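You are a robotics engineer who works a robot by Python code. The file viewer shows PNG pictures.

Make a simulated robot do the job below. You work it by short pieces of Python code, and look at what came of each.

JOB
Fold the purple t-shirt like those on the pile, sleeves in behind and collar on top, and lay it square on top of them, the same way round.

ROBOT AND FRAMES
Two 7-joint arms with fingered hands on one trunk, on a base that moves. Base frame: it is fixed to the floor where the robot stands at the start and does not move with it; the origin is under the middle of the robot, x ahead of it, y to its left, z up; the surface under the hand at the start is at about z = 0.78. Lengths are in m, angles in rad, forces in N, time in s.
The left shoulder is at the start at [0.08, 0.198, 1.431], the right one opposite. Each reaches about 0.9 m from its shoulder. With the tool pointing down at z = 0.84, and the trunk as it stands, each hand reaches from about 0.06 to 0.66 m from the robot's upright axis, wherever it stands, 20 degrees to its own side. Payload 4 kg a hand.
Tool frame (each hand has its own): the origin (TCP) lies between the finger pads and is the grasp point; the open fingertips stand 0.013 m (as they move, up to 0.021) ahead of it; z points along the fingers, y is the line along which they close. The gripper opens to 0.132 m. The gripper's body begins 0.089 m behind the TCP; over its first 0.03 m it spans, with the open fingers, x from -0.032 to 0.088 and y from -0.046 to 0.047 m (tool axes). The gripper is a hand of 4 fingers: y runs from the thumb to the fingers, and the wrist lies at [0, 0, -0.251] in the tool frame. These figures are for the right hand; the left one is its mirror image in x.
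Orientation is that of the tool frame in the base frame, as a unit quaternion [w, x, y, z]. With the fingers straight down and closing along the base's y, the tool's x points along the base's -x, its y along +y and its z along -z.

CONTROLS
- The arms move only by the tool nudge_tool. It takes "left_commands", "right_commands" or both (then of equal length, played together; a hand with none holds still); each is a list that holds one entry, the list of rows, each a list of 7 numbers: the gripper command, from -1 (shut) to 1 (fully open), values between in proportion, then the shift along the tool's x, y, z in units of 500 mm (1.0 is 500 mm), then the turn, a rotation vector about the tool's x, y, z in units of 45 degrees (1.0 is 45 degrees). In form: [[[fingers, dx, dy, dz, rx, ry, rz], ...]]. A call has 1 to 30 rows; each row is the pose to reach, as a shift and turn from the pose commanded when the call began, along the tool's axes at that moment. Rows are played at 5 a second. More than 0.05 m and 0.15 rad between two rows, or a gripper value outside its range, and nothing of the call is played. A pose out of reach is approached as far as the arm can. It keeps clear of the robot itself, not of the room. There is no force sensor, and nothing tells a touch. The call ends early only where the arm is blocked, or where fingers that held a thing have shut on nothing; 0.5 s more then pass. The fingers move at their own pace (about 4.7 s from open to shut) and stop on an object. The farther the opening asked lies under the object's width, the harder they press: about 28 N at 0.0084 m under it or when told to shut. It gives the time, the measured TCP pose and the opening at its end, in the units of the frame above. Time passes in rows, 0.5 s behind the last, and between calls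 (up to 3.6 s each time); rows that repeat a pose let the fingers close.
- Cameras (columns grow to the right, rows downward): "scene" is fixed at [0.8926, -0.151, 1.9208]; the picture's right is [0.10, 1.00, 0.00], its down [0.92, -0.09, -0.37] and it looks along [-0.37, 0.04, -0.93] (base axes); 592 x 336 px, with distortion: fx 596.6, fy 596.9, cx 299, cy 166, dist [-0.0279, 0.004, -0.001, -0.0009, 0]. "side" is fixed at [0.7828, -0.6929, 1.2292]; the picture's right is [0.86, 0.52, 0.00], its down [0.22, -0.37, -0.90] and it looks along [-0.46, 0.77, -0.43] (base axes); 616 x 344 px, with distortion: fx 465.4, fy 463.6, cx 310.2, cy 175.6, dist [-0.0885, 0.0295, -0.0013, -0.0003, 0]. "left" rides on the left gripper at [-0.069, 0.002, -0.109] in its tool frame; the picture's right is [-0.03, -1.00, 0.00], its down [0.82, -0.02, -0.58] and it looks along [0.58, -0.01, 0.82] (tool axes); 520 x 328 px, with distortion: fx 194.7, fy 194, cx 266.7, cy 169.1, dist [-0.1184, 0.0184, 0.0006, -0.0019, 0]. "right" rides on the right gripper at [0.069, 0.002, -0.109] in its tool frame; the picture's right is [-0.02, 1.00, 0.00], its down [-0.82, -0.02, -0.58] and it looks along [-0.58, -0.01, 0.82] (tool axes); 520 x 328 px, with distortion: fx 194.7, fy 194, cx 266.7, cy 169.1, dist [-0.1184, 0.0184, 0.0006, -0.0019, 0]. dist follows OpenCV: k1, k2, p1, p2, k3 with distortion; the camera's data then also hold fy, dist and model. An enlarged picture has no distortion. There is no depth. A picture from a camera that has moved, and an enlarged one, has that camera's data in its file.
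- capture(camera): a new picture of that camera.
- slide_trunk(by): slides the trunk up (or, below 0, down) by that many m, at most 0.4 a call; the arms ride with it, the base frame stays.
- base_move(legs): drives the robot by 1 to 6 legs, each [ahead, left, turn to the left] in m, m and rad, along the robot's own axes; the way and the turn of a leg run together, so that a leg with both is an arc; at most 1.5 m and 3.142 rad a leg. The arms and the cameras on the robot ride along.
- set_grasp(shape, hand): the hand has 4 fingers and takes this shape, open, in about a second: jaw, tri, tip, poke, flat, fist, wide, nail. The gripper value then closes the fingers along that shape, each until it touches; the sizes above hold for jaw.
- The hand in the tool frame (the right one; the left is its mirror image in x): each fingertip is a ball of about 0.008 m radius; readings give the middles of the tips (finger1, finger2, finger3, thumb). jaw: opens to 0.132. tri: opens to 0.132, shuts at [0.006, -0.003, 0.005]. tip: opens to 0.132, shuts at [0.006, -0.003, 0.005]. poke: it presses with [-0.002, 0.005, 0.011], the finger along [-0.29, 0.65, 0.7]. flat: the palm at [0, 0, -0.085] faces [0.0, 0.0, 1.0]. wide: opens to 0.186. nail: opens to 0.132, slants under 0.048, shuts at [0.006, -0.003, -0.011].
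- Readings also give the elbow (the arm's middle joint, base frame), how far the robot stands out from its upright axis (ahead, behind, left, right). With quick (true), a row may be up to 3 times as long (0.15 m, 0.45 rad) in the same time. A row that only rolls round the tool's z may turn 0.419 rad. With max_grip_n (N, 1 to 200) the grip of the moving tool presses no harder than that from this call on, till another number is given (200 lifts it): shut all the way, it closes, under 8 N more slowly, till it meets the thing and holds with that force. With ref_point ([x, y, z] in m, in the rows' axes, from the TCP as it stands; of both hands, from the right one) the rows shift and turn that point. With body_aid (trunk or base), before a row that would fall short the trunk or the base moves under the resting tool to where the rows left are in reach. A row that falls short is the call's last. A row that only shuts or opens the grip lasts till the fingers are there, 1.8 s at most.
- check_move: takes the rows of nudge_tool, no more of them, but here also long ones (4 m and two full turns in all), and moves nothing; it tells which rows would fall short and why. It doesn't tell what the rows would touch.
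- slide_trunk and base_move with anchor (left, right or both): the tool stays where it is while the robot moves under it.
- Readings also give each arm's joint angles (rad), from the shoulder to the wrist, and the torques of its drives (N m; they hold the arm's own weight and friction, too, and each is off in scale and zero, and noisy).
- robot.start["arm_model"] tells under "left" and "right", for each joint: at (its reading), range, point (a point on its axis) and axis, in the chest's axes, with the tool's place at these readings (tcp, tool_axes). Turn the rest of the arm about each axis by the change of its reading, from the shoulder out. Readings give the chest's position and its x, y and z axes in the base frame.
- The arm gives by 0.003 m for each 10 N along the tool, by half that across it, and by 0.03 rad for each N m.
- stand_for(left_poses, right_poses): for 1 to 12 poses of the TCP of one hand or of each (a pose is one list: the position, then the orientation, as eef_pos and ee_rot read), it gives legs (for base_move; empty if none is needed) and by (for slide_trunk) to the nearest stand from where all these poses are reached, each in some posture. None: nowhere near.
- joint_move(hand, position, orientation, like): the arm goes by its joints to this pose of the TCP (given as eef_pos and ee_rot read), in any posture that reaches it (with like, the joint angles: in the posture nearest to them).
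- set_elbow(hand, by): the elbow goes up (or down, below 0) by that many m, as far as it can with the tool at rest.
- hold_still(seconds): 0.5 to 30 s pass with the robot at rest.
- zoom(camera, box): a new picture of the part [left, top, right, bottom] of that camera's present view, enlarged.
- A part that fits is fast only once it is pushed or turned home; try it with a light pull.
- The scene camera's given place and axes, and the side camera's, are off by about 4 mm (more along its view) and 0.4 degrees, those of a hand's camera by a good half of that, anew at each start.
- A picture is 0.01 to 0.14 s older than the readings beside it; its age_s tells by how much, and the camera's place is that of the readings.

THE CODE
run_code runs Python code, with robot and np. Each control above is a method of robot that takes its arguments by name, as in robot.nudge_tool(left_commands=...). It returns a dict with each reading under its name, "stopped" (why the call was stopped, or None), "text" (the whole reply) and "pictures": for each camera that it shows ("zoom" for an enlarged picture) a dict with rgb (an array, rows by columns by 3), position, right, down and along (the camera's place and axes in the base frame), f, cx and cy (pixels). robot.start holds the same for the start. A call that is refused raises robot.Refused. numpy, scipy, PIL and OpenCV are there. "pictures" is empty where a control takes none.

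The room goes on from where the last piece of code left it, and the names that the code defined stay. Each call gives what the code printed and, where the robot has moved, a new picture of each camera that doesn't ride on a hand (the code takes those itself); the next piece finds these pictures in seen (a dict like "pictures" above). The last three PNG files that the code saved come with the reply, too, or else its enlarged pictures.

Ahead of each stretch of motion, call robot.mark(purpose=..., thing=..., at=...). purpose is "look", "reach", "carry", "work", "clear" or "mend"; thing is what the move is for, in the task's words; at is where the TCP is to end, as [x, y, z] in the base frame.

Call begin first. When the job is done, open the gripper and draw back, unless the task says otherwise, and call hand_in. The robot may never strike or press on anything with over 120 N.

Request:
begin()

```text
The code runs in /workdir/runs/start0.
clock: 0.0
left_eef_pos: [0.4858, 0.0805, 0.9785]
left_ee_rot: [-0.001, 0.0, 1.0, 0.0]
left_grip_width: 0.132
left_shape: jaw
left_fingertips: [[-0.0181, 0.074, 0.0051], [0.0178, 0.0743, 0.0059], [0.0175, -0.0743, 0.0049], [-0.0178, -0.0736, 0.0047]]
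left_joint angles: [-0.281, -0.133, 0.897, 1.129, 2.21, 2.431, -2.222]
left_joint torques: [-0.64, 10.9, 12.75, 6.18, -0.1, -0.05, -0.04]
left_elbow: [0.195, 0.164, 1.168]
right_eef_pos: [0.351, -0.2958, 0.9787]
right_ee_rot: [-0.001, 0.0, 1.0, 0.0]
right_grip_width: 0.132
right_shape: jaw
right_fingertips: [[0.0177, 0.0737, 0.0052], [-0.0182, 0.0739, 0.0054], [-0.0189, -0.0738, 0.0056], [0.0185, -0.0743, 0.005]]
right_joint angles: [0.349, -0.747, 1.157, 1.484, 0.932, -2.431, -0.986]
right_joint torques: [-0.47, 3.84, 11.08, 5.76, -0.04, -0.16, 0.07]
right_elbow: [0.067, -0.193, 1.168]
trunk travel left (down, up): [-0.84, 0.0]
robot x, y, heading: [-0.001, 0.0008, -0.001]
stands out: [0.58, 0.28, 0.28, 0.38]
chest position: [0.0021, -0.0006, 1.4304]
chest axes: [[1.0, 0.0, -0.0015], [0.0, 1.0, 0.0004], [0.0015, -0.0004, 1.0]]
at 0 s; pictures: scene, side
```

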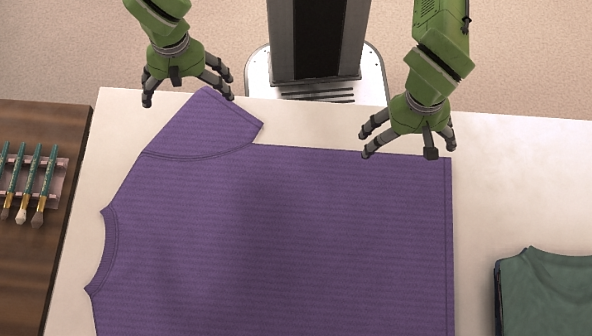

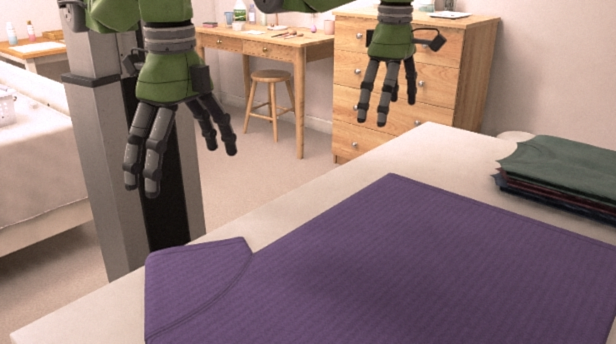

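```python
from PIL import Image
import cv2, json
print(robot.start.keys())
P={}
for c in ['scene','side','left','right']:
    r=robot.capture(camera=c)
    p=r['pictures'][c]; P[c]=p
    print(c,{k:v for k,v in p.items() if k!='rgb'})
def save(p,name,s=2):
    im=Image.fromarray(np.asarray(p['rgb']).astype(np.uint8)); im=im.resize((im.width*s,im.height*s),Image.LANCZOS); im.save(name)
save(P['left'],'l.png');save(P['right'],'r.png');save(P['scene'],'s.png')
print(robot.start['arm_model'])
```

```text
dict_keys(['stopped', 'text', 'clock', 'left_eef_pos', 'left_ee_rot', 'left_grip_width', 'left_shape', 'left_fingertips', 'left_joint angles', 'left_joint torques', 'left_elbow', 'right_eef_pos', 'right_ee_rot', 'right_grip_width', 'right_shape', 'right_fingertips', 'right_joint angles', 'right_joint torques', 'right_elbow', 'trunk travel left (down, up)', 'robot x, y, heading', 'stands out', 'chest position', 'chest axes', 'pictures', 'arm_model'])
scene {'position': array([ 0.8926, -0.151 ,  1.9208]), 'right': array([0.0984, 0.9951, 0.    ]), 'down': array([ 0.9242, -0.0914, -0.3709]), 'along': array([-0.3691,  0.0365, -0.9287]), 'f': 596.6, 'cx': 299.0, 'cy': 166.0, 'fy': 596.9, 'dist': array([-0.0279,  0.004 , -0.001 , -0.0009,  0.    ]), 'model': 'radial', 'age_s': 0.04}
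side {'position': array([ 0.7828, -0.6929,  1.2292]), 'right': array([0.8572, 0.515 , 0.    ]), 'down': array([ 0.2221, -0.3697, -0.9022]), 'along': array([-0.4646,  0.7733, -0.4313]), 'f': 465.4, 'cx': 310.2, 'cy': 175.6, 'fy': 463.6, 'dist': array([-0.0885,  0.0295, -0.0013, -0.0003,  0.    ]), 'model': 'radial', 'age_s': 0.029}
left {'position': array([0.5555, 0.0821, 1.0881]), 'right': array([ 2.630e-02, -9.997e-01, -8.000e-04]), 'down': array([-0.815 , -0.022 ,  0.5791]), 'along': array([-0.5789, -0.0146, -0.8153]), 'f': 194.7, 'cx': 266.7, 'cy': 169.1, 'fy': 194.0, 'dist': array([-0.1184,  0.0184,  0.0006, -0.0019,  0.    ]), 'model': 'radial', 'age_s': 0.022}
right {'position': array([ 0.2817, -0.2935,  1.0888]), 'right': array([2.430e-02, 9.997e-01, 9.000e-04]), 'down': array([ 0.8167, -0.0205,  0.5767]), 'along': array([ 0.5765, -0.0134, -0.817 ]), 'f': 194.7, 'cx': 266.7, 'cy': 169.1, 'fy': 194.0, 'dist': array([-0.1184,  0.0184,  0.0006, -0.0019,  0.    ]), 'model': 'radial', 'age_s': 0.023}
{'left': {'at': [-0.28047, -0.13195, 0.89658, 1.12958, 2.20941, 2.43124, -2.22233], 'range': [[-1.8675, 1.8675], [-1.15192, 2.16421], [-0.45379, 1.65806], [0.03491, 2.56563], [-2.86234, 2.86234], [-2.86234, 2.86234], [-3.00197, 3.00197]], 'point': [[0.0777, 0.1982, 0.1002], [0.0779, 0.1981, 0.0002], [0.0569, 0.2042, -0.1663], [0.1938, 0.1648, -0.2624], [0.2937, 0.1359, -0.2653], [0.4827, 0.0815, -0.1991], [0.4827, 0.0815, -0.2691]], 'axis': [[-0.0015, 0.0004, 1.0], [-0.2769, -0.9609, 0.0], [-0.2769, -0.9609, 0.0], [-0.2769, -0.9609, 0.0], [-0.9106, 0.2624, -0.3193], [-0.5259, 0.6887, 0.4992], [-0.001, 0.0007, 1.0]], 'slides': [False, False, False, False, False, False, False], 'tcp': [0.4829, 0.0813, -0.4504], 'tool_axes': [[-1.0, -0.0005, -0.001], [-0.0005, 1.0, -0.0007],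 [0.001, -0.0007, -1.0]]}, 'right': {'at': [0.34819, -0.74683, 1.15803, 1.48388, 0.93235, -2.43107, -0.98681], 'range': [[-1.8675, 1.8675], [-1.15192, 2.16421], [-0.45379, 1.65806], [0.03491, 2.56563], [-2.86234, 2.86234], [-2.86234, 2.86234], [-3.00197, 3.00197]], 'point': [[0.0777, -0.1969, 0.1004], [0.0779, -0.1969, 0.0003], [-0.0292, -0.158, -0.1231], [0.0651, -0.1923, -0.2625], [0.1629, -0.2278, -0.2654], [0.3477, -0.2949, -0.199], [0.3478, -0.2949, -0.269]], 'axis': [[0.0015, -0.0004, -1.0], [-0.3412, -0.94, -0.0001], [-0.3412, -0.94, -0.0001], [-0.3412, -0.94, -0.0001], [0.8906, -0.3233, 0.3199], [0.4785, -0.7226, -0.4989], [0.0017, -0.0006, -1.0]], 'slides': [False, False, False, False, False, False, False], 'tcp': [0.3481, -0.295, -0.4503], 'tool_axes': [[-1.0, -0.0003, -0.0017], [-0.0003, 1.0, -0.0006], [0.0017, -0.0006, -1.0]]}}
at 0 s; pictures: l.png, r.png, s.png
```

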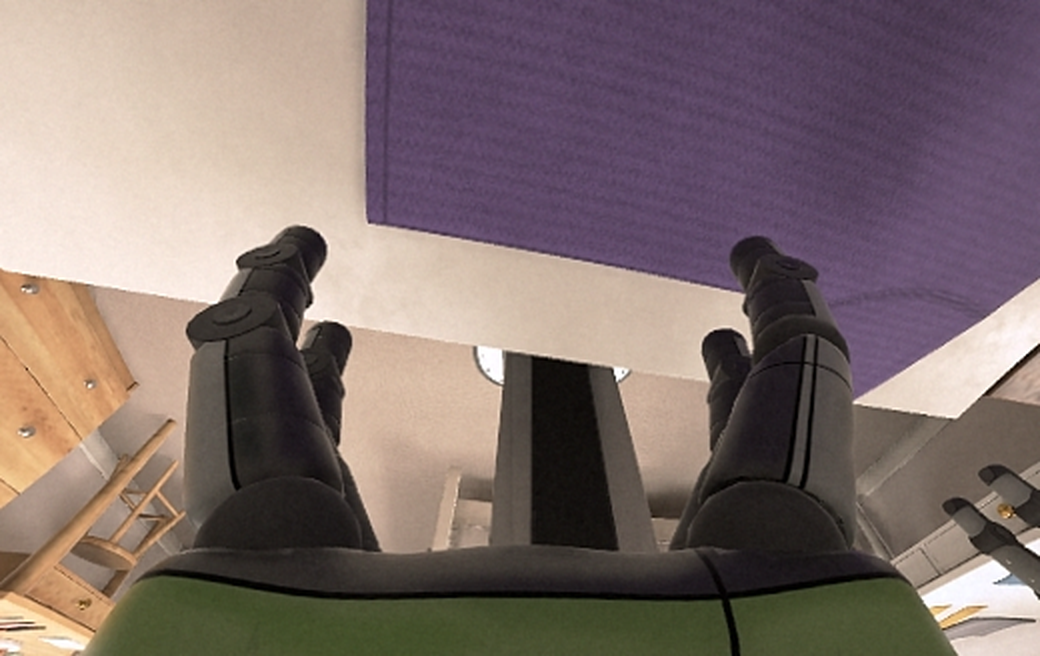

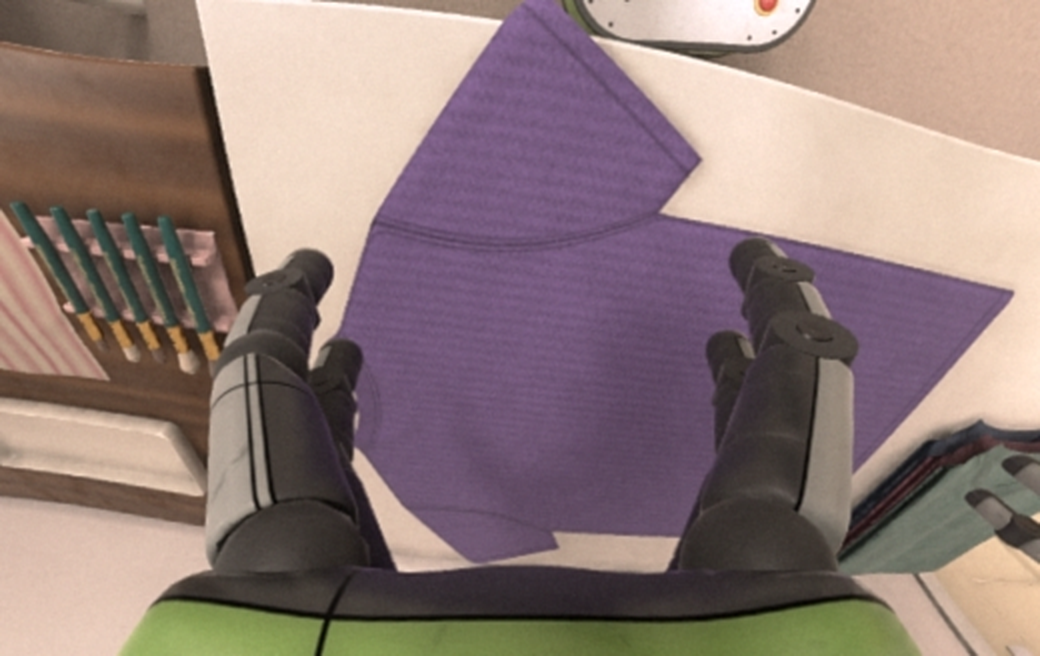

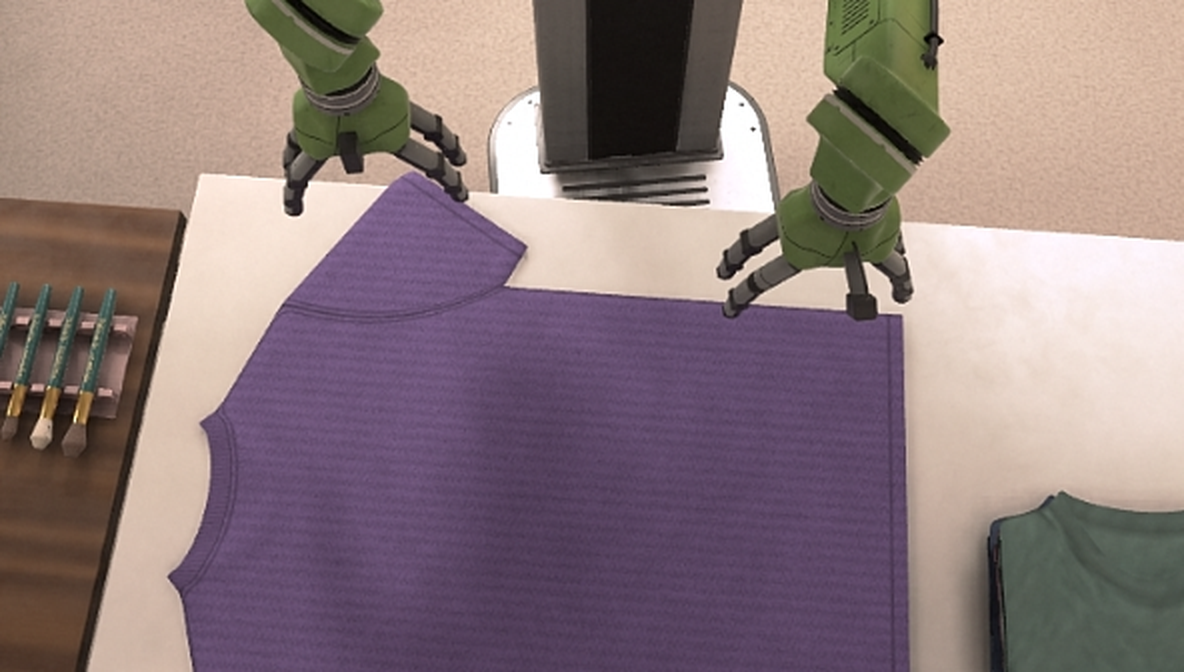

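```python
def Rm(p): return np.array([p['right'],p['down'],p['along']],float)
def KD(p):
    K=np.array([[p['f'],0,p['cx']],[0,p.get('fy',p['f']),p['cy']],[0,0,1.]])
    d=np.array(p['dist'],float) if 'dist' in p and p['dist'] is not None else np.zeros(5)
    return K,d
def proj(p,X):
    X=np.atleast_2d(np.array(X,float)); K,d=KD(p)
    Xc=(X-np.array(p['position']))@Rm(p).T
    x=Xc[:,0]/Xc[:,2];y=Xc[:,1]/Xc[:,2];r2=x*x+y*y
    k=1+d[0]*r2+d[1]*r2**2+d[4]*r2**3
    xd=x*k+2*d[2]*x*y+d[3]*(r2+2*x*x); yd=y*k+d[2]*(r2+2*y*y)+2*d[3]*x*y
    uv=np.stack([K[0,0]*xd+K[0,2],K[1,1]*yd+K[1,2]],1)
    uv[(Xc[:,2]<=0.01)|(r2>4.5)]=-1e4
    return uv
def ray(p,uv):
    K,d=KD(p)
    n=cv2.undistortPointsIter(np.array(uv,float).reshape(-1,1,2),K,d,None,None,(3,100,1e-9)).reshape(-1,2)
    v=np.c_[n,np.ones(len(n))]@Rm(p)
    return v/np.linalg.norm(v,axis=1)[:,None]
def bp(p,uv,z=0.78):
    v=ray(p,uv); o=np.array(p['position']); t=(z-o[2])/v[:,2]
    return o+v*t[:,None]
def tri(ps,uvs):
    A=np.zeros((3,3));b=np.zeros(3)
    for p,uv in zip(ps,uvs):
        v=ray(p,[uv])[0];M=np.eye(3)-np.outer(v,v);A+=M;b+=M@np.array(p['position'])
    X=np.linalg.solve(A,b)
    return X,[np.round(proj(p,X)[0]-uv,1) for p,uv in zip(ps,uvs)]
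def top(p,name=None,z=0.78,xr=(0.15,1.15),yr=(-0.65,0.65),s=900,grid=True):
    # picture: right = +y, down = +x
    ys=np.arange(yr[0],yr[1],1/s);xs=np.arange(xr[0],xr[1],1/s)
    Y,X=np.meshgrid(ys,xs)
    uv=proj(p,np.c_[X.ravel(),Y.ravel(),np.full(X.size,z)]).astype(np.float32)
    im=cv2.remap(np.asarray(p['rgb']).astype(np.uint8),uv[:,0].reshape(X.shape),uv[:,1].reshape(X.shape),cv2.INTER_CUBIC)
    if grid:
        ov=im.copy()
        for x in np.arange(np.ceil(xr[0]*10)/10,xr[1],0.1):
            r=int(round((x-xr[0])*s));cv2.line(ov,(0,r),(im.shape[1],r),(255,255,0),1);cv2.putText(im,'%.1f'%x,(2,r-2),0,0.45,(255,0,0),1);cv2.putText(ov,'%.1f'%x,(2,r-2),0,0.45,(255,0,0),1)
        for y in np.arange(np.ceil(yr[0]*10)/10,yr[1],0.1):
            c=int(round((y-yr[0])*s));cv2.line(ov,(c,0),(c,im.shape[0]),(255,255,0),1);cv2.putText(im,'%.1f'%y,(c+2,12),0,0.45,(255,0,0),1);cv2.putText(ov,'%.1f'%y,(c+2,12),0,0.45,(255,0,0),1)
        im=cv2.addWeighted(im,0.7,ov,0.3,0)
    if name: Image.fromarray(im).save(name)
    return im
top(P['scene'],'t1.png');top(P['side'],'t2.png');top(P['right'],'t3.png');
```

```text
at 0 s; pictures: t1.png, t2.png, t3.png
```

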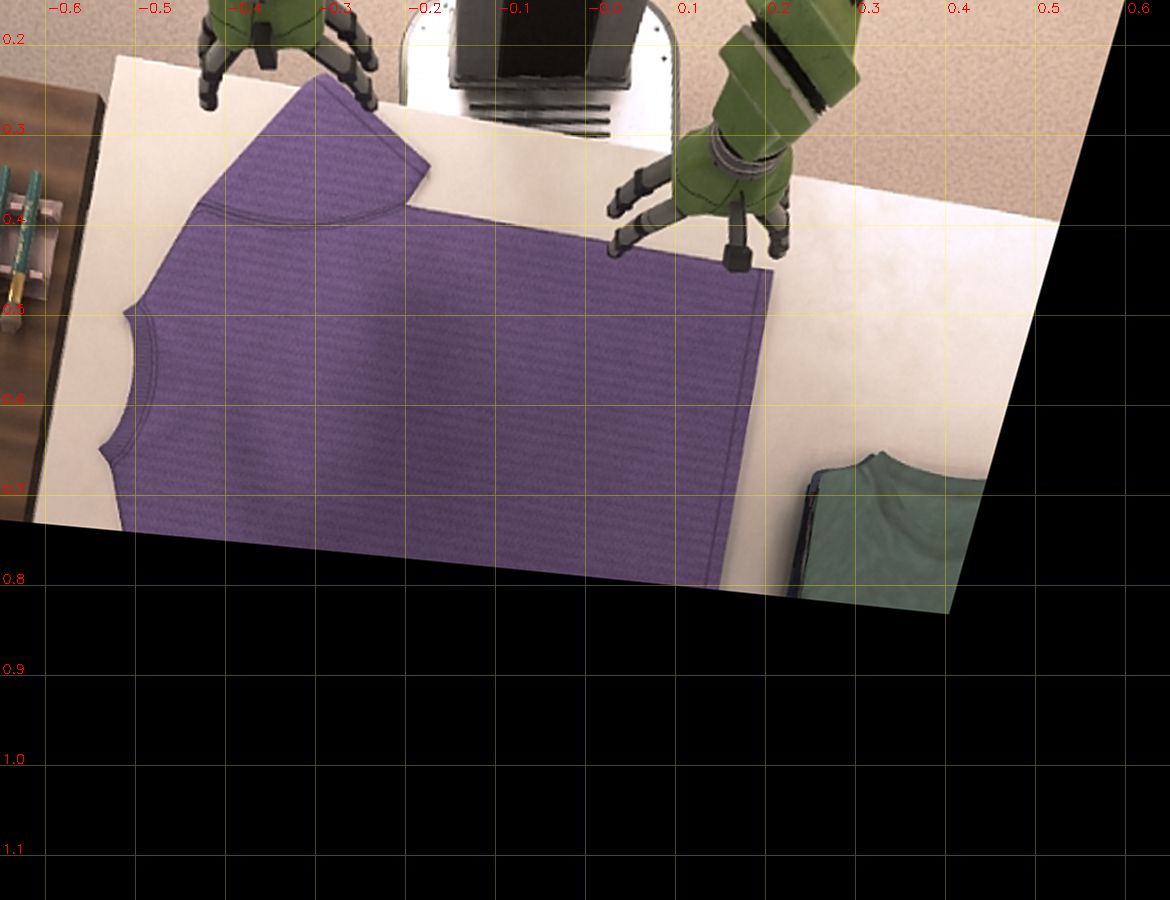

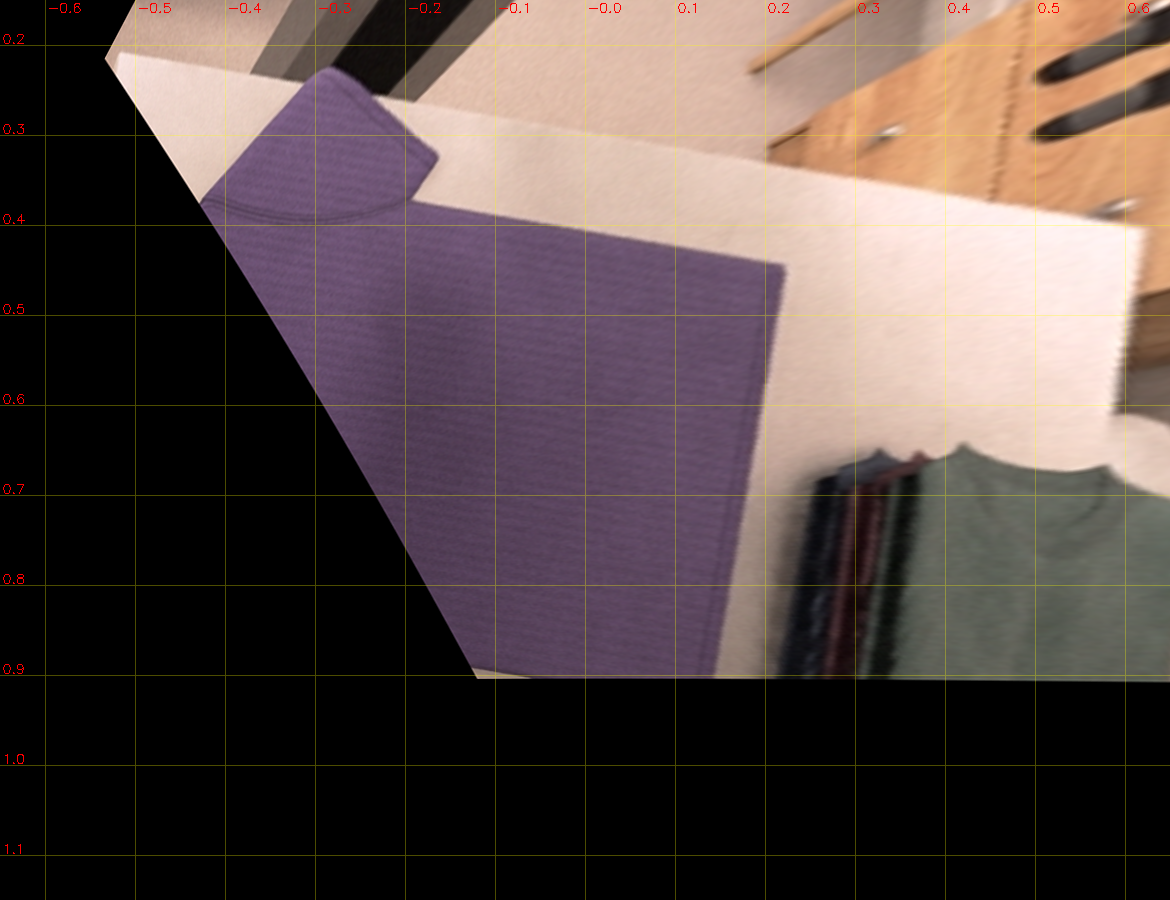

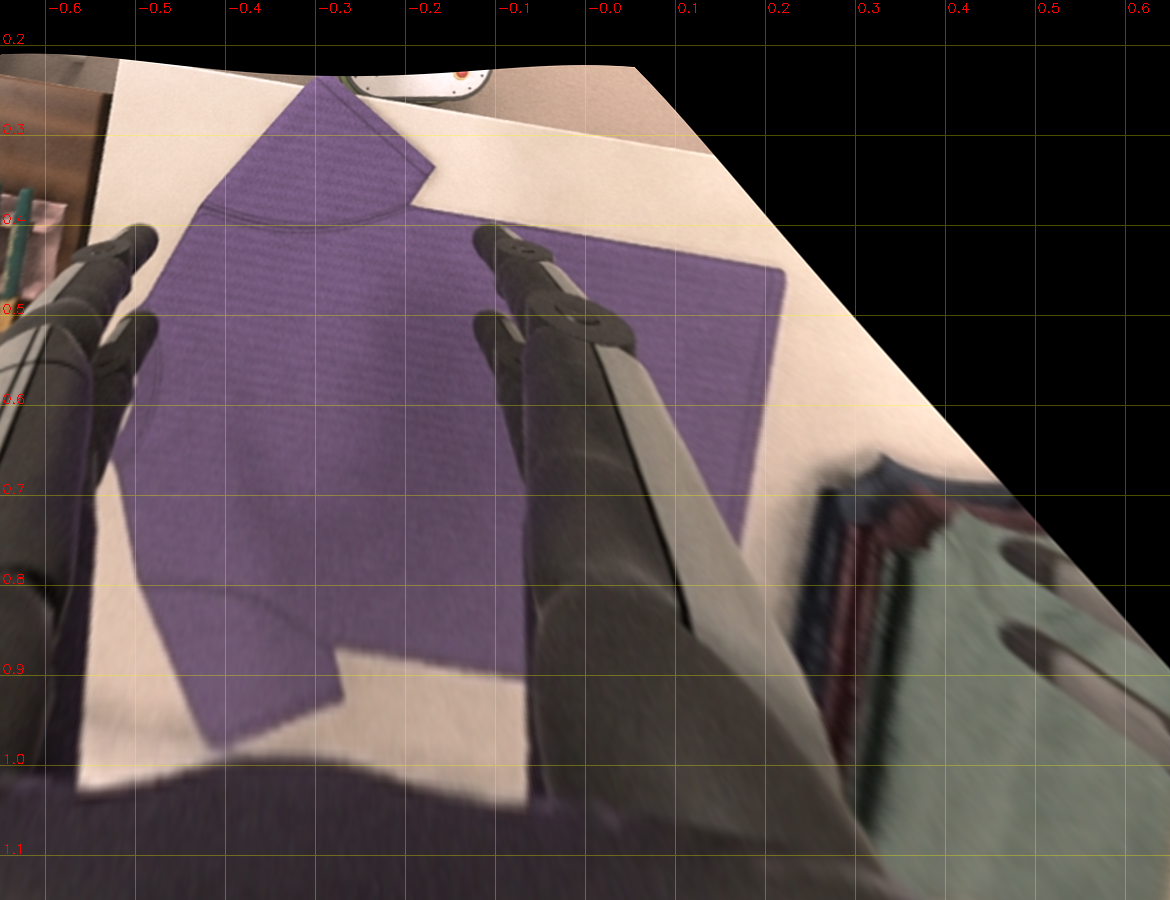

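```python
Z={}
Z['pile_scene']=robot.zoom(camera='scene',box=[472,236,592,336])['pictures']['zoom']
Z['pile_side']=robot.zoom(camera='side',box=[476,120,616,240])['pictures']['zoom']
Z['collar']=robot.zoom(camera='scene',box=[50,180,190,320])['pictures']['zoom']
for k in Z: print(k,Z[k]['rgb'].shape,{a:b for a,b in Z[k].items() if a!='rgb'}); save(Z[k],k+'.png',2)
```

```text
pile_scene (335, 592, 3) {'position': array([ 0.8926, -0.151 ,  1.9208]), 'right': array([0.0984, 0.9951, 0.    ]), 'down': array([ 0.9242, -0.0914, -0.3709]), 'along': array([-0.3691,  0.0365, -0.9287]), 'f': 1964.9, 'cx': -414.1, 'cy': -231.7, 'age_s': 0.04}
pile_side (346, 616, 3) {'position': array([ 0.7828, -0.6929,  1.2292]), 'right': array([0.8572, 0.515 , 0.    ]), 'down': array([ 0.2221, -0.3697, -0.9022]), 'along': array([-0.4646,  0.7733, -0.4313]), 'f': 1290.1, 'cx': -291.7, 'cy': 159.4, 'age_s': 0.029}
collar (335, 592, 3) {'position': array([ 0.8926, -0.151 ,  1.9208]), 'right': array([0.0984, 0.9951, 0.    ]), 'down': array([ 0.9242, -0.0914, -0.3709]), 'along': array([-0.3691,  0.0365, -0.9287]), 'f': 1415.6, 'cx': 722.4, 'cy': -33.4, 'age_s': 0.04}
at 0 s; pictures: pile_scene.png, pile_side.png, collar.png
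```

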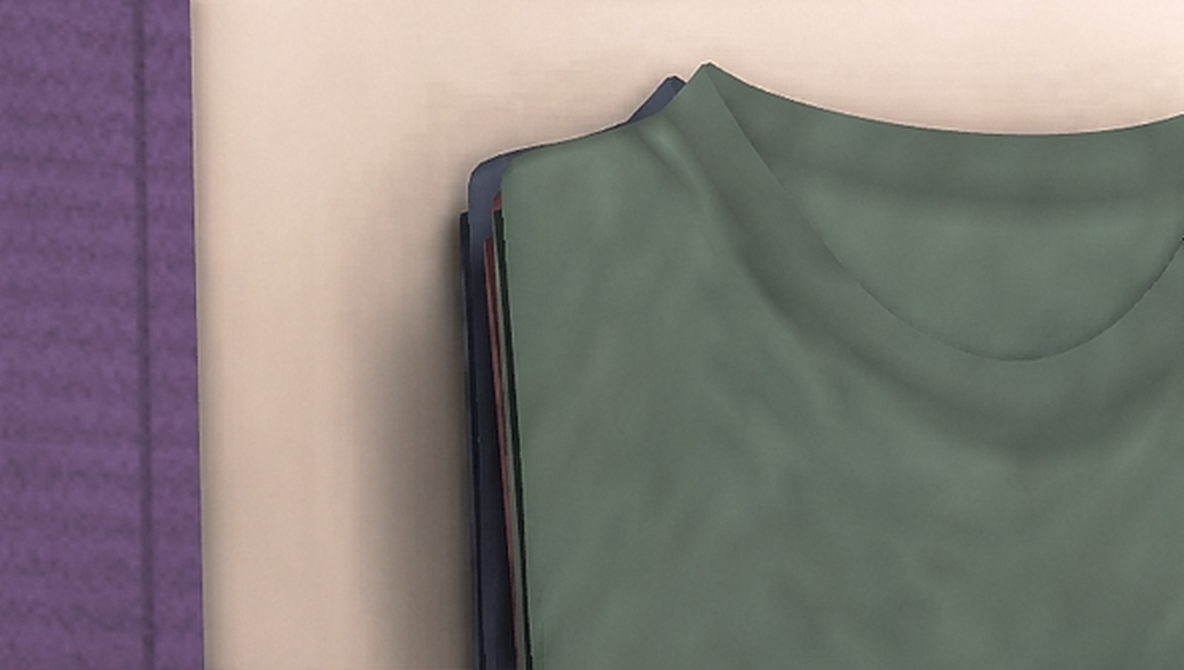

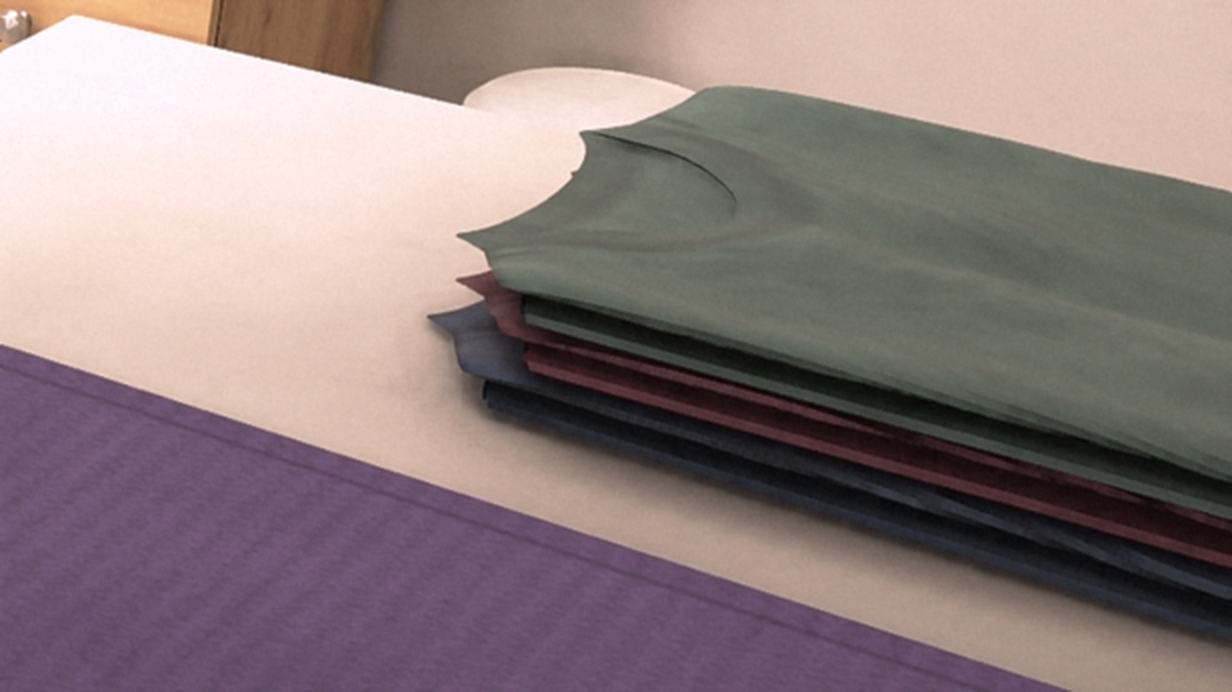

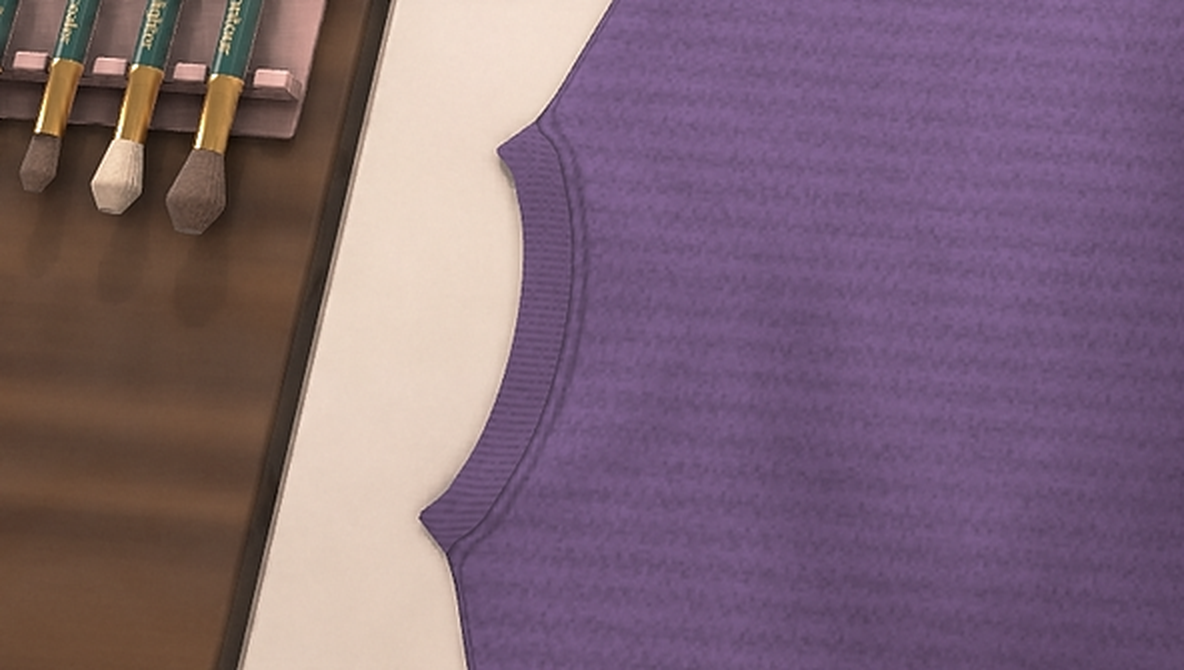

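```python
Z['r_far']=robot.zoom(camera='right',box=[160,200,380,320])['pictures']['zoom']
Z['r_pile']=robot.zoom(camera='right',box=[390,180,520,328])['pictures']['zoom']
Z['l_base']=robot.zoom(camera='left',box=[170,130,400,290])['pictures']['zoom']
for k in ['r_far','r_pile','l_base']: print(k,Z[k]['rgb'].shape); save(Z[k],k+'.png',2)
```

```text
r_far (327, 520, 3)
r_pile (327, 520, 3)
l_base (327, 520, 3)
at 0 s; pictures: r_far.png, r_pile.png, l_base.png
```

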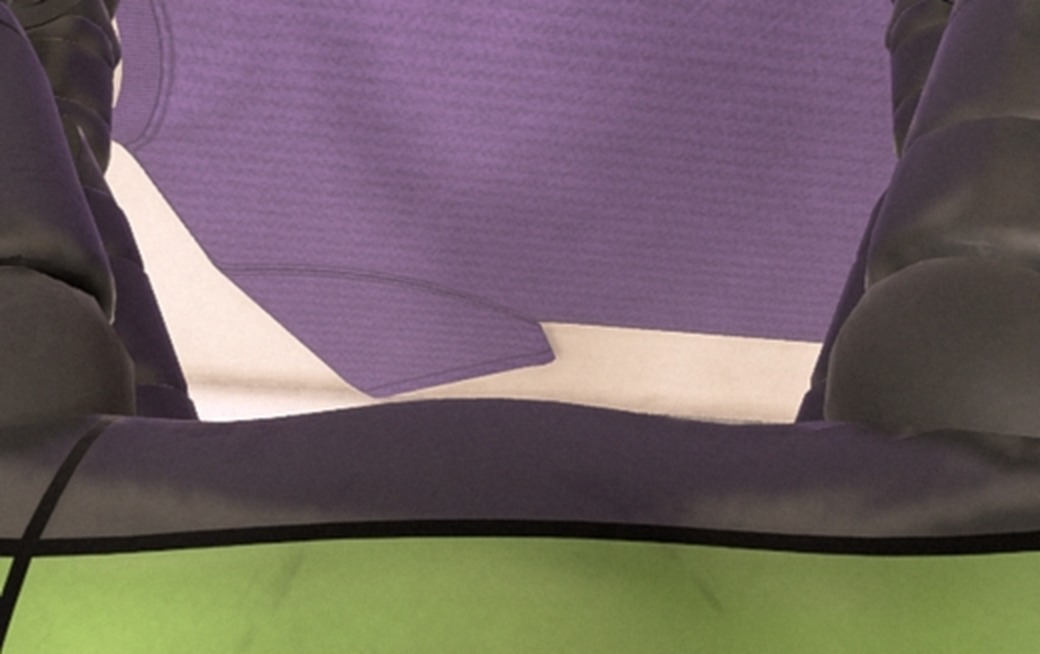

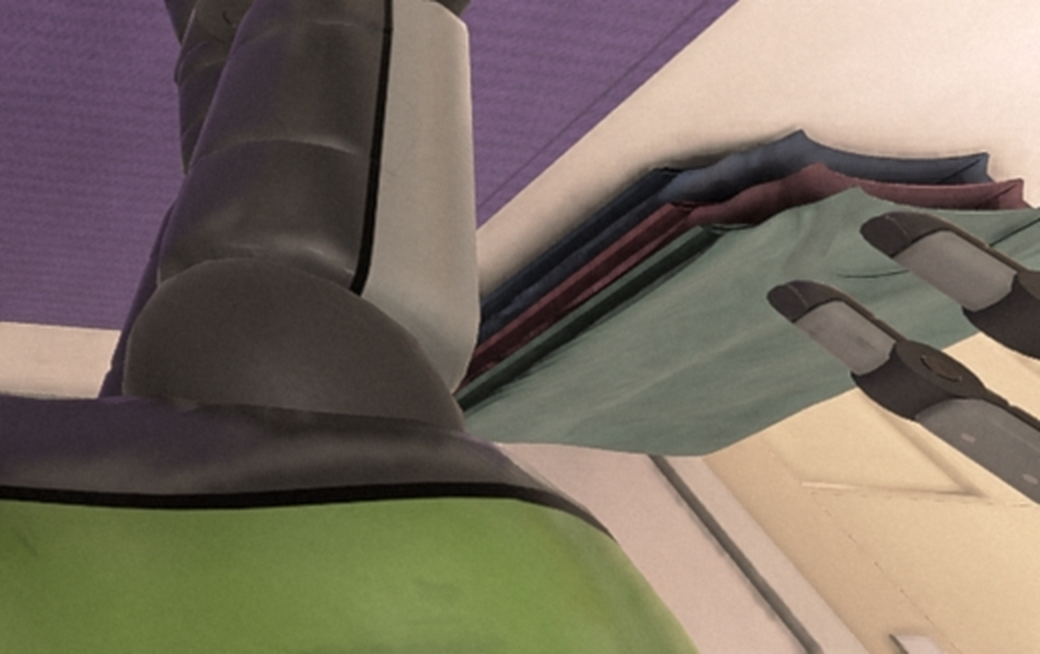

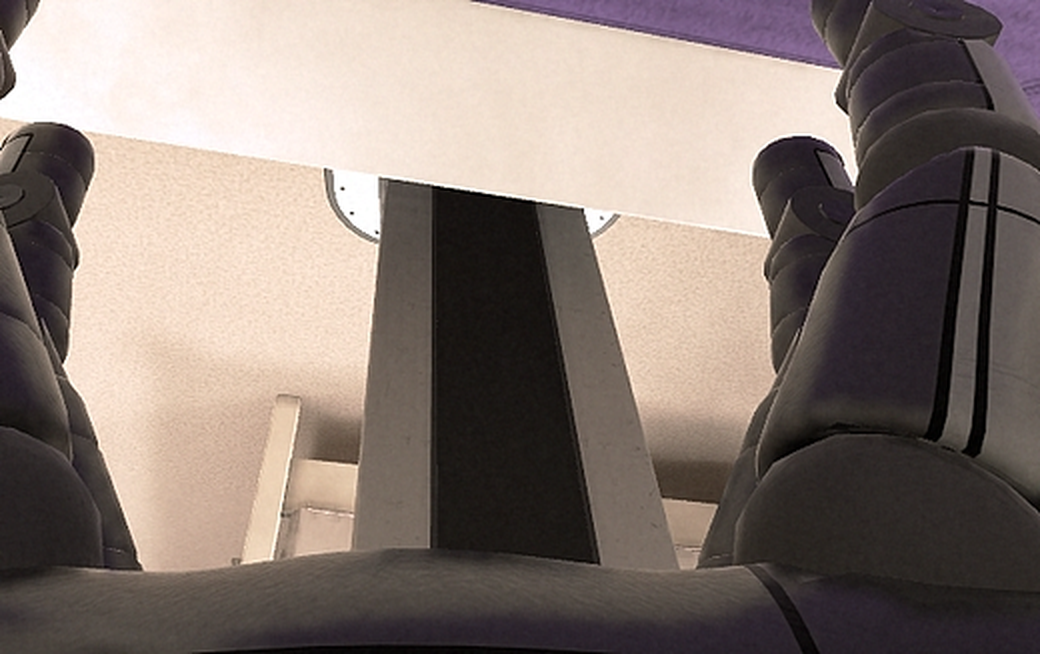

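```python
TH=np.radians(-9.6)
eV=np.array([np.cos(TH),np.sin(TH),0]); eU=np.array([-np.sin(TH),np.cos(TH),0])
def uvz(X):
    X=np.atleast_2d(X); return np.round(np.c_[X@eU,X@eV,X[:,2]],4)
def W(u,v,z): return u*eU+v*eV+np.array([0,0,z])
h=lambda a:np.array(a)/2-0.25
# hem near corner
for nm,ps,uvs in [('hem',['scene','left','right','side'],[h([903,315]),h([367,222]),h([1013,292]),[390,173]]),
 ('armpit',['scene','right','side'],[h([504,287]),h([660,213]),[252,252]]),
 ('cuff low',['scene','right','side'],[h([527,247]),h([702,159]),[244,236.5]]),
 ('tablecorner',['scene','left'],[h([200,174]),h([958,417])])]:
    X,e=tri([P[c] for c in ps],uvs);print(nm,X.round(4),uvz(X),e)
# pile collar tip (green)
X,e=tri([Z['pile_scene'],Z['pile_side'],Z['r_pile']],[h([708,63]),h([457,236]),h([856,187])]);print('green tip',X,uvz(X),e)
X,e=tri([Z['pile_scene'],Z['pile_side'],Z['r_pile']],[h([673,76]),h([428,317]),h([801,129])]);print('blue tip',X,uvz(X),e)
zt=X[2]
print('green side', uvz(bp(Z['pile_side'],[h([582,132]),h([457,236]),h([715,87]),h([500,283]),h([1230,190]),h([1230,480])],0.845)))
print('green scene', uvz(bp(Z['pile_scene'],[h([708,63]),h([505,165]),h([530,668]),h([1015,360]),h([1010,133])],0.845)))
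print('green far r', uvz(bp(Z['r_pile'],[h([700,457]),h([500,443]),h([850,392]),h([960,338])],0.845)))
print('far sleeve', uvz(bp(Z['r_far'],[h([375,397]),h([556,358]),h([541,323]),h([820,343]),h([220,268])],0.782)))
# column
for z in [0.25,0.3,0.35]:
    print(z,bp(P['scene'],[h([542,172]),h([724,160]),h([490,150]),h([778,180]),h([563,190])],z).round(3))
    print('  base from right cam',bp(P['right'],[h([740,55]),h([650,50]),h([600,35]),h([812,5])],z).round(3))
```

```text
hem [0.4502 0.213  0.7822] [[0.2851 0.4084 0.7822]] [array([ 1.5, -0.9]), array([1.7, 0.9]), array([-1.2,  0.5]), array([0.6, 0.1])]
armpit [ 0.3767 -0.1979  0.7852] [[-0.1323  0.4044  0.7852]] [array([ 0.5, -1.9]), array([-1.7,  0.5]), array([1.6, 0.7])]
cuff low [ 0.3353 -0.1703  0.7864] [[-0.112   0.359   0.7864]] [array([ 0.6, -1.2]), array([-1.1,  1.1]), array([0.1, 0.5])]
tablecorner [ 0.2125 -0.5216  0.7763] [[-0.4788  0.2966  0.7763]] [array([-0.2,  1.3]), array([-0.4,  1. ])]
green tip [0.65637949 0.31502823 0.8221219 ] [[0.4201 0.5947 0.8221]] [array([ 1.8, -6.8]), array([ 2.7, -0.9]), array([-5.2, -0.7])]
blue tip [0.65037497 0.32116244 0.78228929] [[0.4251 0.5877 0.7823]] [array([ 2.6, -7.4]), array([ 2.3, -0.2]), array([-4.9, -0.1])]
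green side [[0.5003 0.6095 0.845 ]
 [0.3624 0.6103 0.845 ]
 [0.5907 0.6346 0.845 ]
 [0.3309 0.6375 0.845 ]
 [0.6003 0.8201 0.845 ]
 [0.3315 0.859  0.845 ]]
green scene [[0.41   0.6051 0.845 ]
 [0.3517 0.6381 0.845 ]
 [0.3506 0.7731 0.845 ]
 [0.487  0.6826 0.845 ]
 [0.4922 0.6194 0.845 ]]
green far r [[0.6085 0.925  0.845 ]
 [0.4113 0.9224 0.845 ]
 [0.6167 0.7954 0.845 ]
 [0.6119 0.7106 0.845 ]]
far sleeve [[-0.2408  1.0363  0.782 ]
 [-0.1084  0.9535  0.782 ]
 [-0.1284  0.9048  0.782 ]
 [ 0.0819  0.9037  0.782 ]
 [-0.3543  0.8652  0.782 ]]
0.25 [[-0.054 -0.148  0.25 ]
 [-0.047  0.144  0.25 ]
 [-0.103 -0.228  0.25 ]
 [-0.003  0.225  0.25 ]
 [-0.019 -0.117  0.25 ]]
  base from right cam [[ 0.232  0.095  0.25 ]
 [ 0.231 -0.078  0.25 ]
 [ 0.208 -0.171  0.25 ]
 [ 0.141  0.219  0.25 ]]
0.3 [[-0.026 -0.148  0.3  ]
 [-0.019  0.135  0.3  ]
 [-0.073 -0.225  0.3  ]
 [ 0.024  0.213  0.3  ]
 [ 0.009 -0.118  0.3  ]]
  base from right cam [[ 0.235  0.072  0.3  ]
 [ 0.234 -0.091  0.3  ]
 [ 0.212 -0.179  0.3  ]
 [ 0.149  0.188  0.3  ]]
0.35 [[ 0.002 -0.148  0.35 ]
 [ 0.009  0.126  0.35 ]
 [-0.043 -0.223  0.35 ]
 [ 0.051  0.202  0.35 ]
 [ 0.036 -0.119  0.35 ]]
  base from right cam [[ 0.238  0.049  0.35 ]
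 [ 0.237 -0.104  0.35 ]
 [ 0.217 -0.186  0.35 ]
 [ 0.157  0.157  0.35 ]]
at 0 s; pictures: none, as the robot has not moved
```

```python
from scipy.spatial.transform import Rotation as Rot, Slerp
from scipy.optimize import least_squares
AM=robot.start['arm_model']
def fk(hand,q,full=False):
    m=AM[hand];R=np.eye(3);t=np.zeros(3);pts=[]
    for i in range(7):
        a=np.array(m['axis'][i]);a=a/np.linalg.norm(a);p=np.array(m['point'][i])
        pts.append(R@p+t)
        Ri=Rot.from_rotvec(a*(q[i]-m['at'][i])).as_matrix()
        t=R@(p-Ri@p)+t;R=R@Ri
    T=R@np.array(m['tcp'])+t;Ro=R@np.array(m['tool_axes']).T
    return (T,Ro,np.array(pts)) if full else (T,Ro)
def ik(hand,pos,Ro,q0,margin=0.03):
    rg=np.array(AM[hand]['range']);q0=np.clip(q0,rg[:,0]+margin+1e-4,rg[:,1]-margin-1e-4)
    def f(q):
        T,R=fk(hand,q);return np.r_[(T-pos),0.3*Rot.from_matrix(R@Ro.T).as_rotvec(),0.001*(q-q0)]
    s=least_squares(f,q0,bounds=(rg[:,0]+margin,rg[:,1]-margin),max_nfev=60)
    return s.x,np.linalg.norm(s.fun[:6])
# planar workspace of the wrist centre with forearm pitch
hand='right';q=np.array(AM[hand]['at']);rg=np.array(AM[hand]['range'])
T,Ro,pts=fk(hand,q,True)
d=pts[5]-pts[1];d[2]=0;d/=np.linalg.norm(d)
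def pl(p):return complex((p-pts[1])@d,(p-pts[1])[2])
l1=pl(pts[2]);l2=pl(pts[3])-l1;wc=pts[5];l3=pl(wc)-pl(pts[3]);print(abs(l1),abs(l2),abs(l3))
a5=-np.array(AM[hand]['axis'][4])*-1;fa=complex(a5@d,a5[2]);print('forearm axis pitch',np.degrees(np.angle(fa)),np.degrees(np.angle(l3)))
g=[np.linspace(r[0],r[1],60) for r in rg[1:4]]
A,B,C=np.meshgrid(g[0]-q[1],g[1]-q[2],g[2]-q[3])
w=l1*np.exp(1j*A)+l2*np.exp(1j*(A+B))+l3*np.exp(1j*(A+B+C));pit=np.degrees(np.angle(fa*np.exp(1j*(A+B+C))))
print('rows dz, cols r: min forearm pitch')
rs=np.arange(0.05,0.66,0.05);print('      ',' '.join('%5.2f'%r for r in rs))
for dz in np.arange(0.2,-0.5,-0.05):
    print('%5.2f '%dz,' '.join('%5.0f'%(pit[abs(w-complex(r,dz))<0.012].min() if (abs(w-complex(r,dz))<0.012).any() else np.nan) for r in rs))
# column front face from the left camera: corners' rays, with half width from the scene
for pt in [[506,352],[614,368],[491,548],[650,548]]:
    v=ray(P['left'],[h(pt)])[0];o=P['left']['position']
    print(pt,[ (o+v*(x-o[0])/v[0]).round(3) for x in (-0.05,0.0)])
for pt in [[130,100],[148,250],[192,100],[203,230],[108,275],[66,80],[92,85]]:
    v=ray(P['side'],[pt])[0];o=P['side']['position']
    print('side',pt,[ (o+v*(x-o[0])/v[0]).round(3) for x in (-0.05,0.0)])
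```

```text
0.16796184089226124 0.17175953548537826 0.30728125202607476
forearm axis pitch 18.656614067942087 11.926168307423906
rows dz, cols r: min forearm pitch
        0.05  0.10  0.15  0.20  0.25  0.30  0.35  0.40  0.45  0.50  0.55  0.60  0.65
 0.20    122   110   100    90    81    72    64    54    43    40    33    14   nan
 0.15    111    99    90    84    75    69    61    51    40    35    30    22   nan
 0.10     79    79    77    72    66    61    56    48    37    31    26    20    12
 0.05     70    64    59    60    58    53    48    42    32    25    22    17     4
 0.00    nan    54    51    44    46    44    41    35    28    20    16    11    -2
-0.05    nan    43    41    38    35    34    32    28    20    13    11     7    -6
-0.10    nan    32    31    30    25    25    23    20    12     8     6     1    -3
-0.15    nan    21    22    21    15    15    14    10     2     2    -0    -6   nan
-0.20      6    11    13    12     8     6     5     0    -4    -4    -7   -23   nan
-0.25     -2     2     3     2    -2    -3    -4   -10   -10   -10   -13   -24   nan
-0.30    -10    -7    -7    -8   -15   -13   -15   -17   -16   -17   -35   nan   nan
-0.35    -19   -17   -16   -20   -23   -24   -26   -23   -23   -26   -33   nan   nan
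-0.40    -28   -26   -28   -36   -35   -33   -31   -29   -31   -45   nan   nan   nan
-0.45    -38   -39   -50   -46   -42   -39   -37   -37   -51   nan   nan   nan   nan
[506, 352] [array([-0.05 ,  0.138,  0.297]), array([0.   , 0.133, 0.362])]
[614, 368] [array([-0.05 , -0.131,  0.353]), array([ 0.   , -0.113,  0.414])]
[491, 548] [array([-0.05 ,  0.133,  0.801]), array([0.   , 0.128, 0.825])]
[650, 548] [array([-0.05 , -0.118,  0.802]), array([ 0.   , -0.101,  0.825])]
side [130, 100] [array([-0.05 , -0.065,  0.949]), array([ 0.   , -0.102,  0.966])]
side [148, 250] [array([-0.05 , -0.088,  0.571]), array([ 0.   , -0.124,  0.61 ])]
side [192, 100] [array([-0.05 ,  0.119,  0.902]), array([0.   , 0.07 , 0.921])]
side [203, 230] [array([-0.05 ,  0.105,  0.526]), array([0.   , 0.057, 0.568])]
side [108, 275] [array([-0.05 , -0.207,  0.571]), array([-0.   , -0.237,  0.611])]
side [66, 80] [array([-0.05 , -0.201,  1.023]), array([ 0.   , -0.231,  1.035])]
side [92, 85] [array([-0.05 , -0.149,  1.001]), array([ 0.   , -0.182,  1.015])]
at 0 s; pictures: none, as the robot has not moved
```

```python
R0=np.diag([-1.,1,-1])
def Rz(d): return Rot.from_euler('z',d,degrees=True).as_matrix()
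def Rax(a,d): return Rot.from_rotvec(np.array(a)/np.linalg.norm(a)*np.radians(d)).as_matrix()
def q2R(q): return Rot.from_quat([q[1],q[2],q[3],q[0]]).as_matrix()
def R2q(R): x,y,z,w=Rot.from_matrix(R).as_quat(); return [w,x,y,z]
def RT(yaw,tu=0,tv=0):
    # yaw in the table frame; tu / tv: the wrist leans toward +u / +v by that many degrees
    R=Rz(yaw+np.degrees(TH))@R0
    a=np.hypot(tu,tv)
    if a>1e-6:
        d=(tu*eU+tv*eV)/a; R=Rax(np.cross([0,0,1],d),a)@R
    return R
cmd={};last=robot.start
def sync(r,hands=('left','right')):
    for hd in hands:
        w=cmd[hd][2] if hd in cmd else 0.132
        cmd[hd]=(np.array(r[hd+'_eef_pos'],float),q2R(r[hd+'_ee_rot']),w)
sync(last)
def rows_of(hd,path):
    p0,Ra,_=cmd[hd];out=[]
    for p,R,w in path:
        out.append([float(np.clip(w/0.066-1,-1,1))]+list(map(float,Ra.T@(p-p0)/0.5))+list(map(float,Rot.from_matrix(Ra.T@R).as_rotvec()/(np.pi/4))))
    return out
def rep(r):
    print('t',r['clock'],'stopped',r['stopped'],'base',r['robot x, y, heading'],'chest z',r['chest position'][2])
    for hd in ('left','right'):
        p=np.array(r[hd+'_eef_pos']);R=q2R(r[hd+'_ee_rot'])
        print(hd,'uvz',uvz(p)[0],'err mm',np.round((p-cmd[hd][0])*1000,1),'rot err',np.round(np.degrees(Rot.from_matrix(R@cmd[hd][1].T).magnitude()),1),'w',r[hd+'_grip_width'],'q',r[hd+'_joint angles'])
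        print('    tips',np.round(r[hd+'_fingertips'],4).tolist(),'tq',r[hd+'_joint torques'])
def check(L=None,Rr=None):
    kw={}
    if L is not None: kw['left_commands']=[rows_of('left',L)]
    if Rr is not None: kw['right_commands']=[rows_of('right',Rr)]
    print(robot.check_move(**kw)['text'])
def play(L=None,Rr=None,quiet=False,**kw0):
    global last
    n=len(L if L is not None else Rr)
    for i in range(0,n,30):
        kw=dict(kw0)
        if L is not None: kw['left_commands']=[rows_of('left',L[i:i+30])]
        if Rr is not None: kw['right_commands']=[rows_of('right',Rr[i:i+30])]
        r=robot.nudge_tool(**kw);last=r
        if L is not None: cmd['left']=L[i:i+30][-1]
        if Rr is not None: cmd['right']=Rr[i:i+30][-1]
        if r['stopped']: print(r['text']);break
    if not quiet: rep(r)
    return r
def ease(t): return 0.5*t+0.5*(3*t*t-2*t**3)
def line(a,b,n,e=ease,wfast=False):
    sl=Slerp([0,1],Rot.from_matrix([a[1],b[1]]));out=[]
    for i in range(1,n+1):
        s=min(1,max(0,e(i/n)));out.append((a[0]+(b[0]-a[0])*s,sl(s).as_matrix(),b[2] if wfast else a[2]+(b[2]-a[2])*i/n))
    return out
def steps(hd,path):
    pp=[cmd[hd]]+list(path)
    return round(max(np.linalg.norm(a[0]-b[0]) for a,b in zip(pp,pp[1:])),4),round(max(Rot.from_matrix(a[1].T@b[1]).magnitude() for a,b in zip(pp,pp[1:])),3)
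robot.mark(purpose='reach',thing='near sleeve and near hem corner of the purple t-shirt',at=W(-0.215,0.325,0.80).round(3).tolist())
r=robot.slide_trunk(by=-0.10);last=r;sync(r);rep(r)
U0,V0=0.03,0.13
bR=(np.array([0.325-V0,-0.215-U0,0.86]),Rz(58)@R0,0.04)
bL=(np.array([0.436-V0,0.252-U0,0.86]),Rz(90)@R0,0.04)
L=line(cmd['left'],bL,16,wfast=True);Rr=line(cmd['right'],bR,16,wfast=True)
print(steps('left',L),steps('right',Rr));check(L,Rr)
```

```text
t 1.8 stopped None base [-0.001, 0.0008, -0.001] chest z 1.3327
left uvz [0.1603 0.4653 0.8794] err mm [0. 0. 0.] rot err 0.0 w 0.132 q [-0.281, -0.124, 0.876, 1.143, 2.206, 2.436, -2.225]
    tips [[-0.0181, 0.074, 0.0051], [0.0178, 0.0743, 0.0059], [0.0175, -0.0743, 0.0049], [-0.0178, -0.0736, 0.0047]] tq [-0.66, 11.77, 12.4, 6.09, -0.02, -0.15, -0.03]
right uvz [-0.2335  0.395   0.879 ] err mm [0. 0. 0.] rot err 0.0 w 0.132 q [0.349, -0.738, 1.141, 1.491, 0.932, -2.431, -0.988]
    tips [[0.0177, 0.0737, 0.0052], [-0.0182, 0.0739, 0.0054], [-0.0189, -0.0738, 0.0056], [0.0185, -0.0743, 0.005]] tq [-0.46, 4.3, 10.76, 5.48, -0.15, -0.08, 0.03]
(np.float64(0.0179), 0.122) (np.float64(0.0128), 0.079)
right hand would fall short: row 10, 11, 12, 13, 14, 15, 16 (row 10: the arm would meet the robot's body; short by 0.003 m and 0.017 rad; no clear posture reaches the last pose from here; it does with the base 0.1 m ahead and 0.0 to the left; it does with the tool turned by [-0.262, -0.052, 0.0] rad about the base axes; with body_aid the robot looks for a place from which the rows are in reach)
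left fingertips at the last pose, as now bent (base frame): [[0.232, 0.241, 0.854], [0.232, 0.205, 0.854], [0.38, 0.205, 0.854], [0.38, 0.241, 0.854]]
right fingertips at the last pose, as now bent (base frame): [[0.122, -0.22, 0.855], [0.141, -0.19, 0.855], [0.267, -0.268, 0.855], [0.248, -0.299, 0.855]]
at 2 s; pictures: scene, side
```

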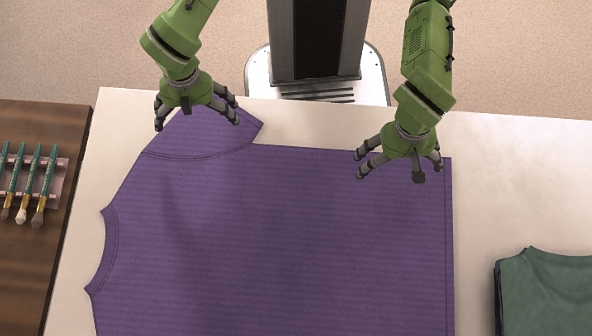

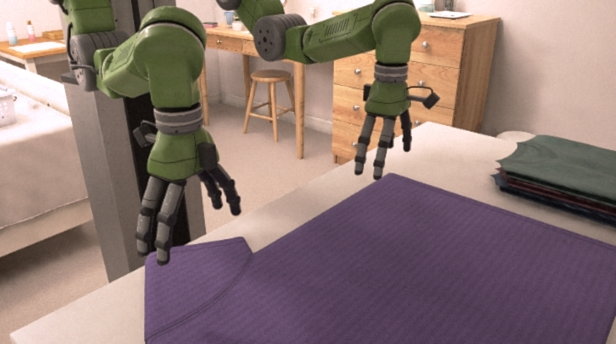

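```python
def ok(hd,path):
    t=robot.check_move(**{hd+'_commands':[rows_of(hd,path)]})['text']
    return t.split('\n')[0][:150]
for ah,lf in [(0.2,-0.2),(0.22,-0.19),(0.24,-0.2),(0.25,-0.245),(0.27,-0.245),(0.22,-0.16)]:
    a=(np.array([ah,lf,0.86]),Rz(58)@R0,0.04);b=(np.array([ah,lf,0.79]),Rz(58)@R0,0.04)
    print(ah,lf,ok('right',line(cmd['right'],a,12)+line(a,b,3)))
for ah,lf in [(0.3,0.22),(0.3,0.28),(0.33,0.28),(0.35,0.25)]:
    a=(np.array([ah,lf,0.86]),Rz(90)@R0,0.04);b=(np.array([ah,lf,0.79]),Rz(90)@R0,0.04)
    print('L',ah,lf,ok('left',line(cmd['left'],a,14)+line(a,b,3)))
```

```text
0.2 -0.2 right hand would fall short: row 8, 9, 10, 11, 12, 13, 14, 15 (row 8: the arm would meet the robot's body; short by 0.02 m and 0.122 rad; another post
0.22 -0.19 right hand would fall short: row 8, 9, 10, 11, 12, 13, 14, 15 (row 8: the arm would meet the robot's body; short by 0.013 m and 0.07 rad; another post
0.24 -0.2 right hand would fall short: row 9, 10, 11, 12, 13, 14, 15 (row 9: the arm would meet the robot's body; short by 0.009 m and 0.052 rad; another postur
0.25 -0.245 right hand would fall short: row 11, 12, 13, 14, 15 (row 11: the arm would meet the robot's body; short by 0.005 m and 0.035 rad; no clear posture rea
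0.27 -0.245 right hand would fall short: row 14, 15 (row 14: the arm would meet the robot's body; short by 0.023 m and 0.0 rad; the last pose is in reach with the
0.22 -0.16 every row is in reach
L 0.3 0.22 every row is in reach
L 0.3 0.28 every row is in reach
L 0.33 0.28 every row is in reach
L 0.35 0.25 every row is in reach
at 2 s; pictures: scene, side
```

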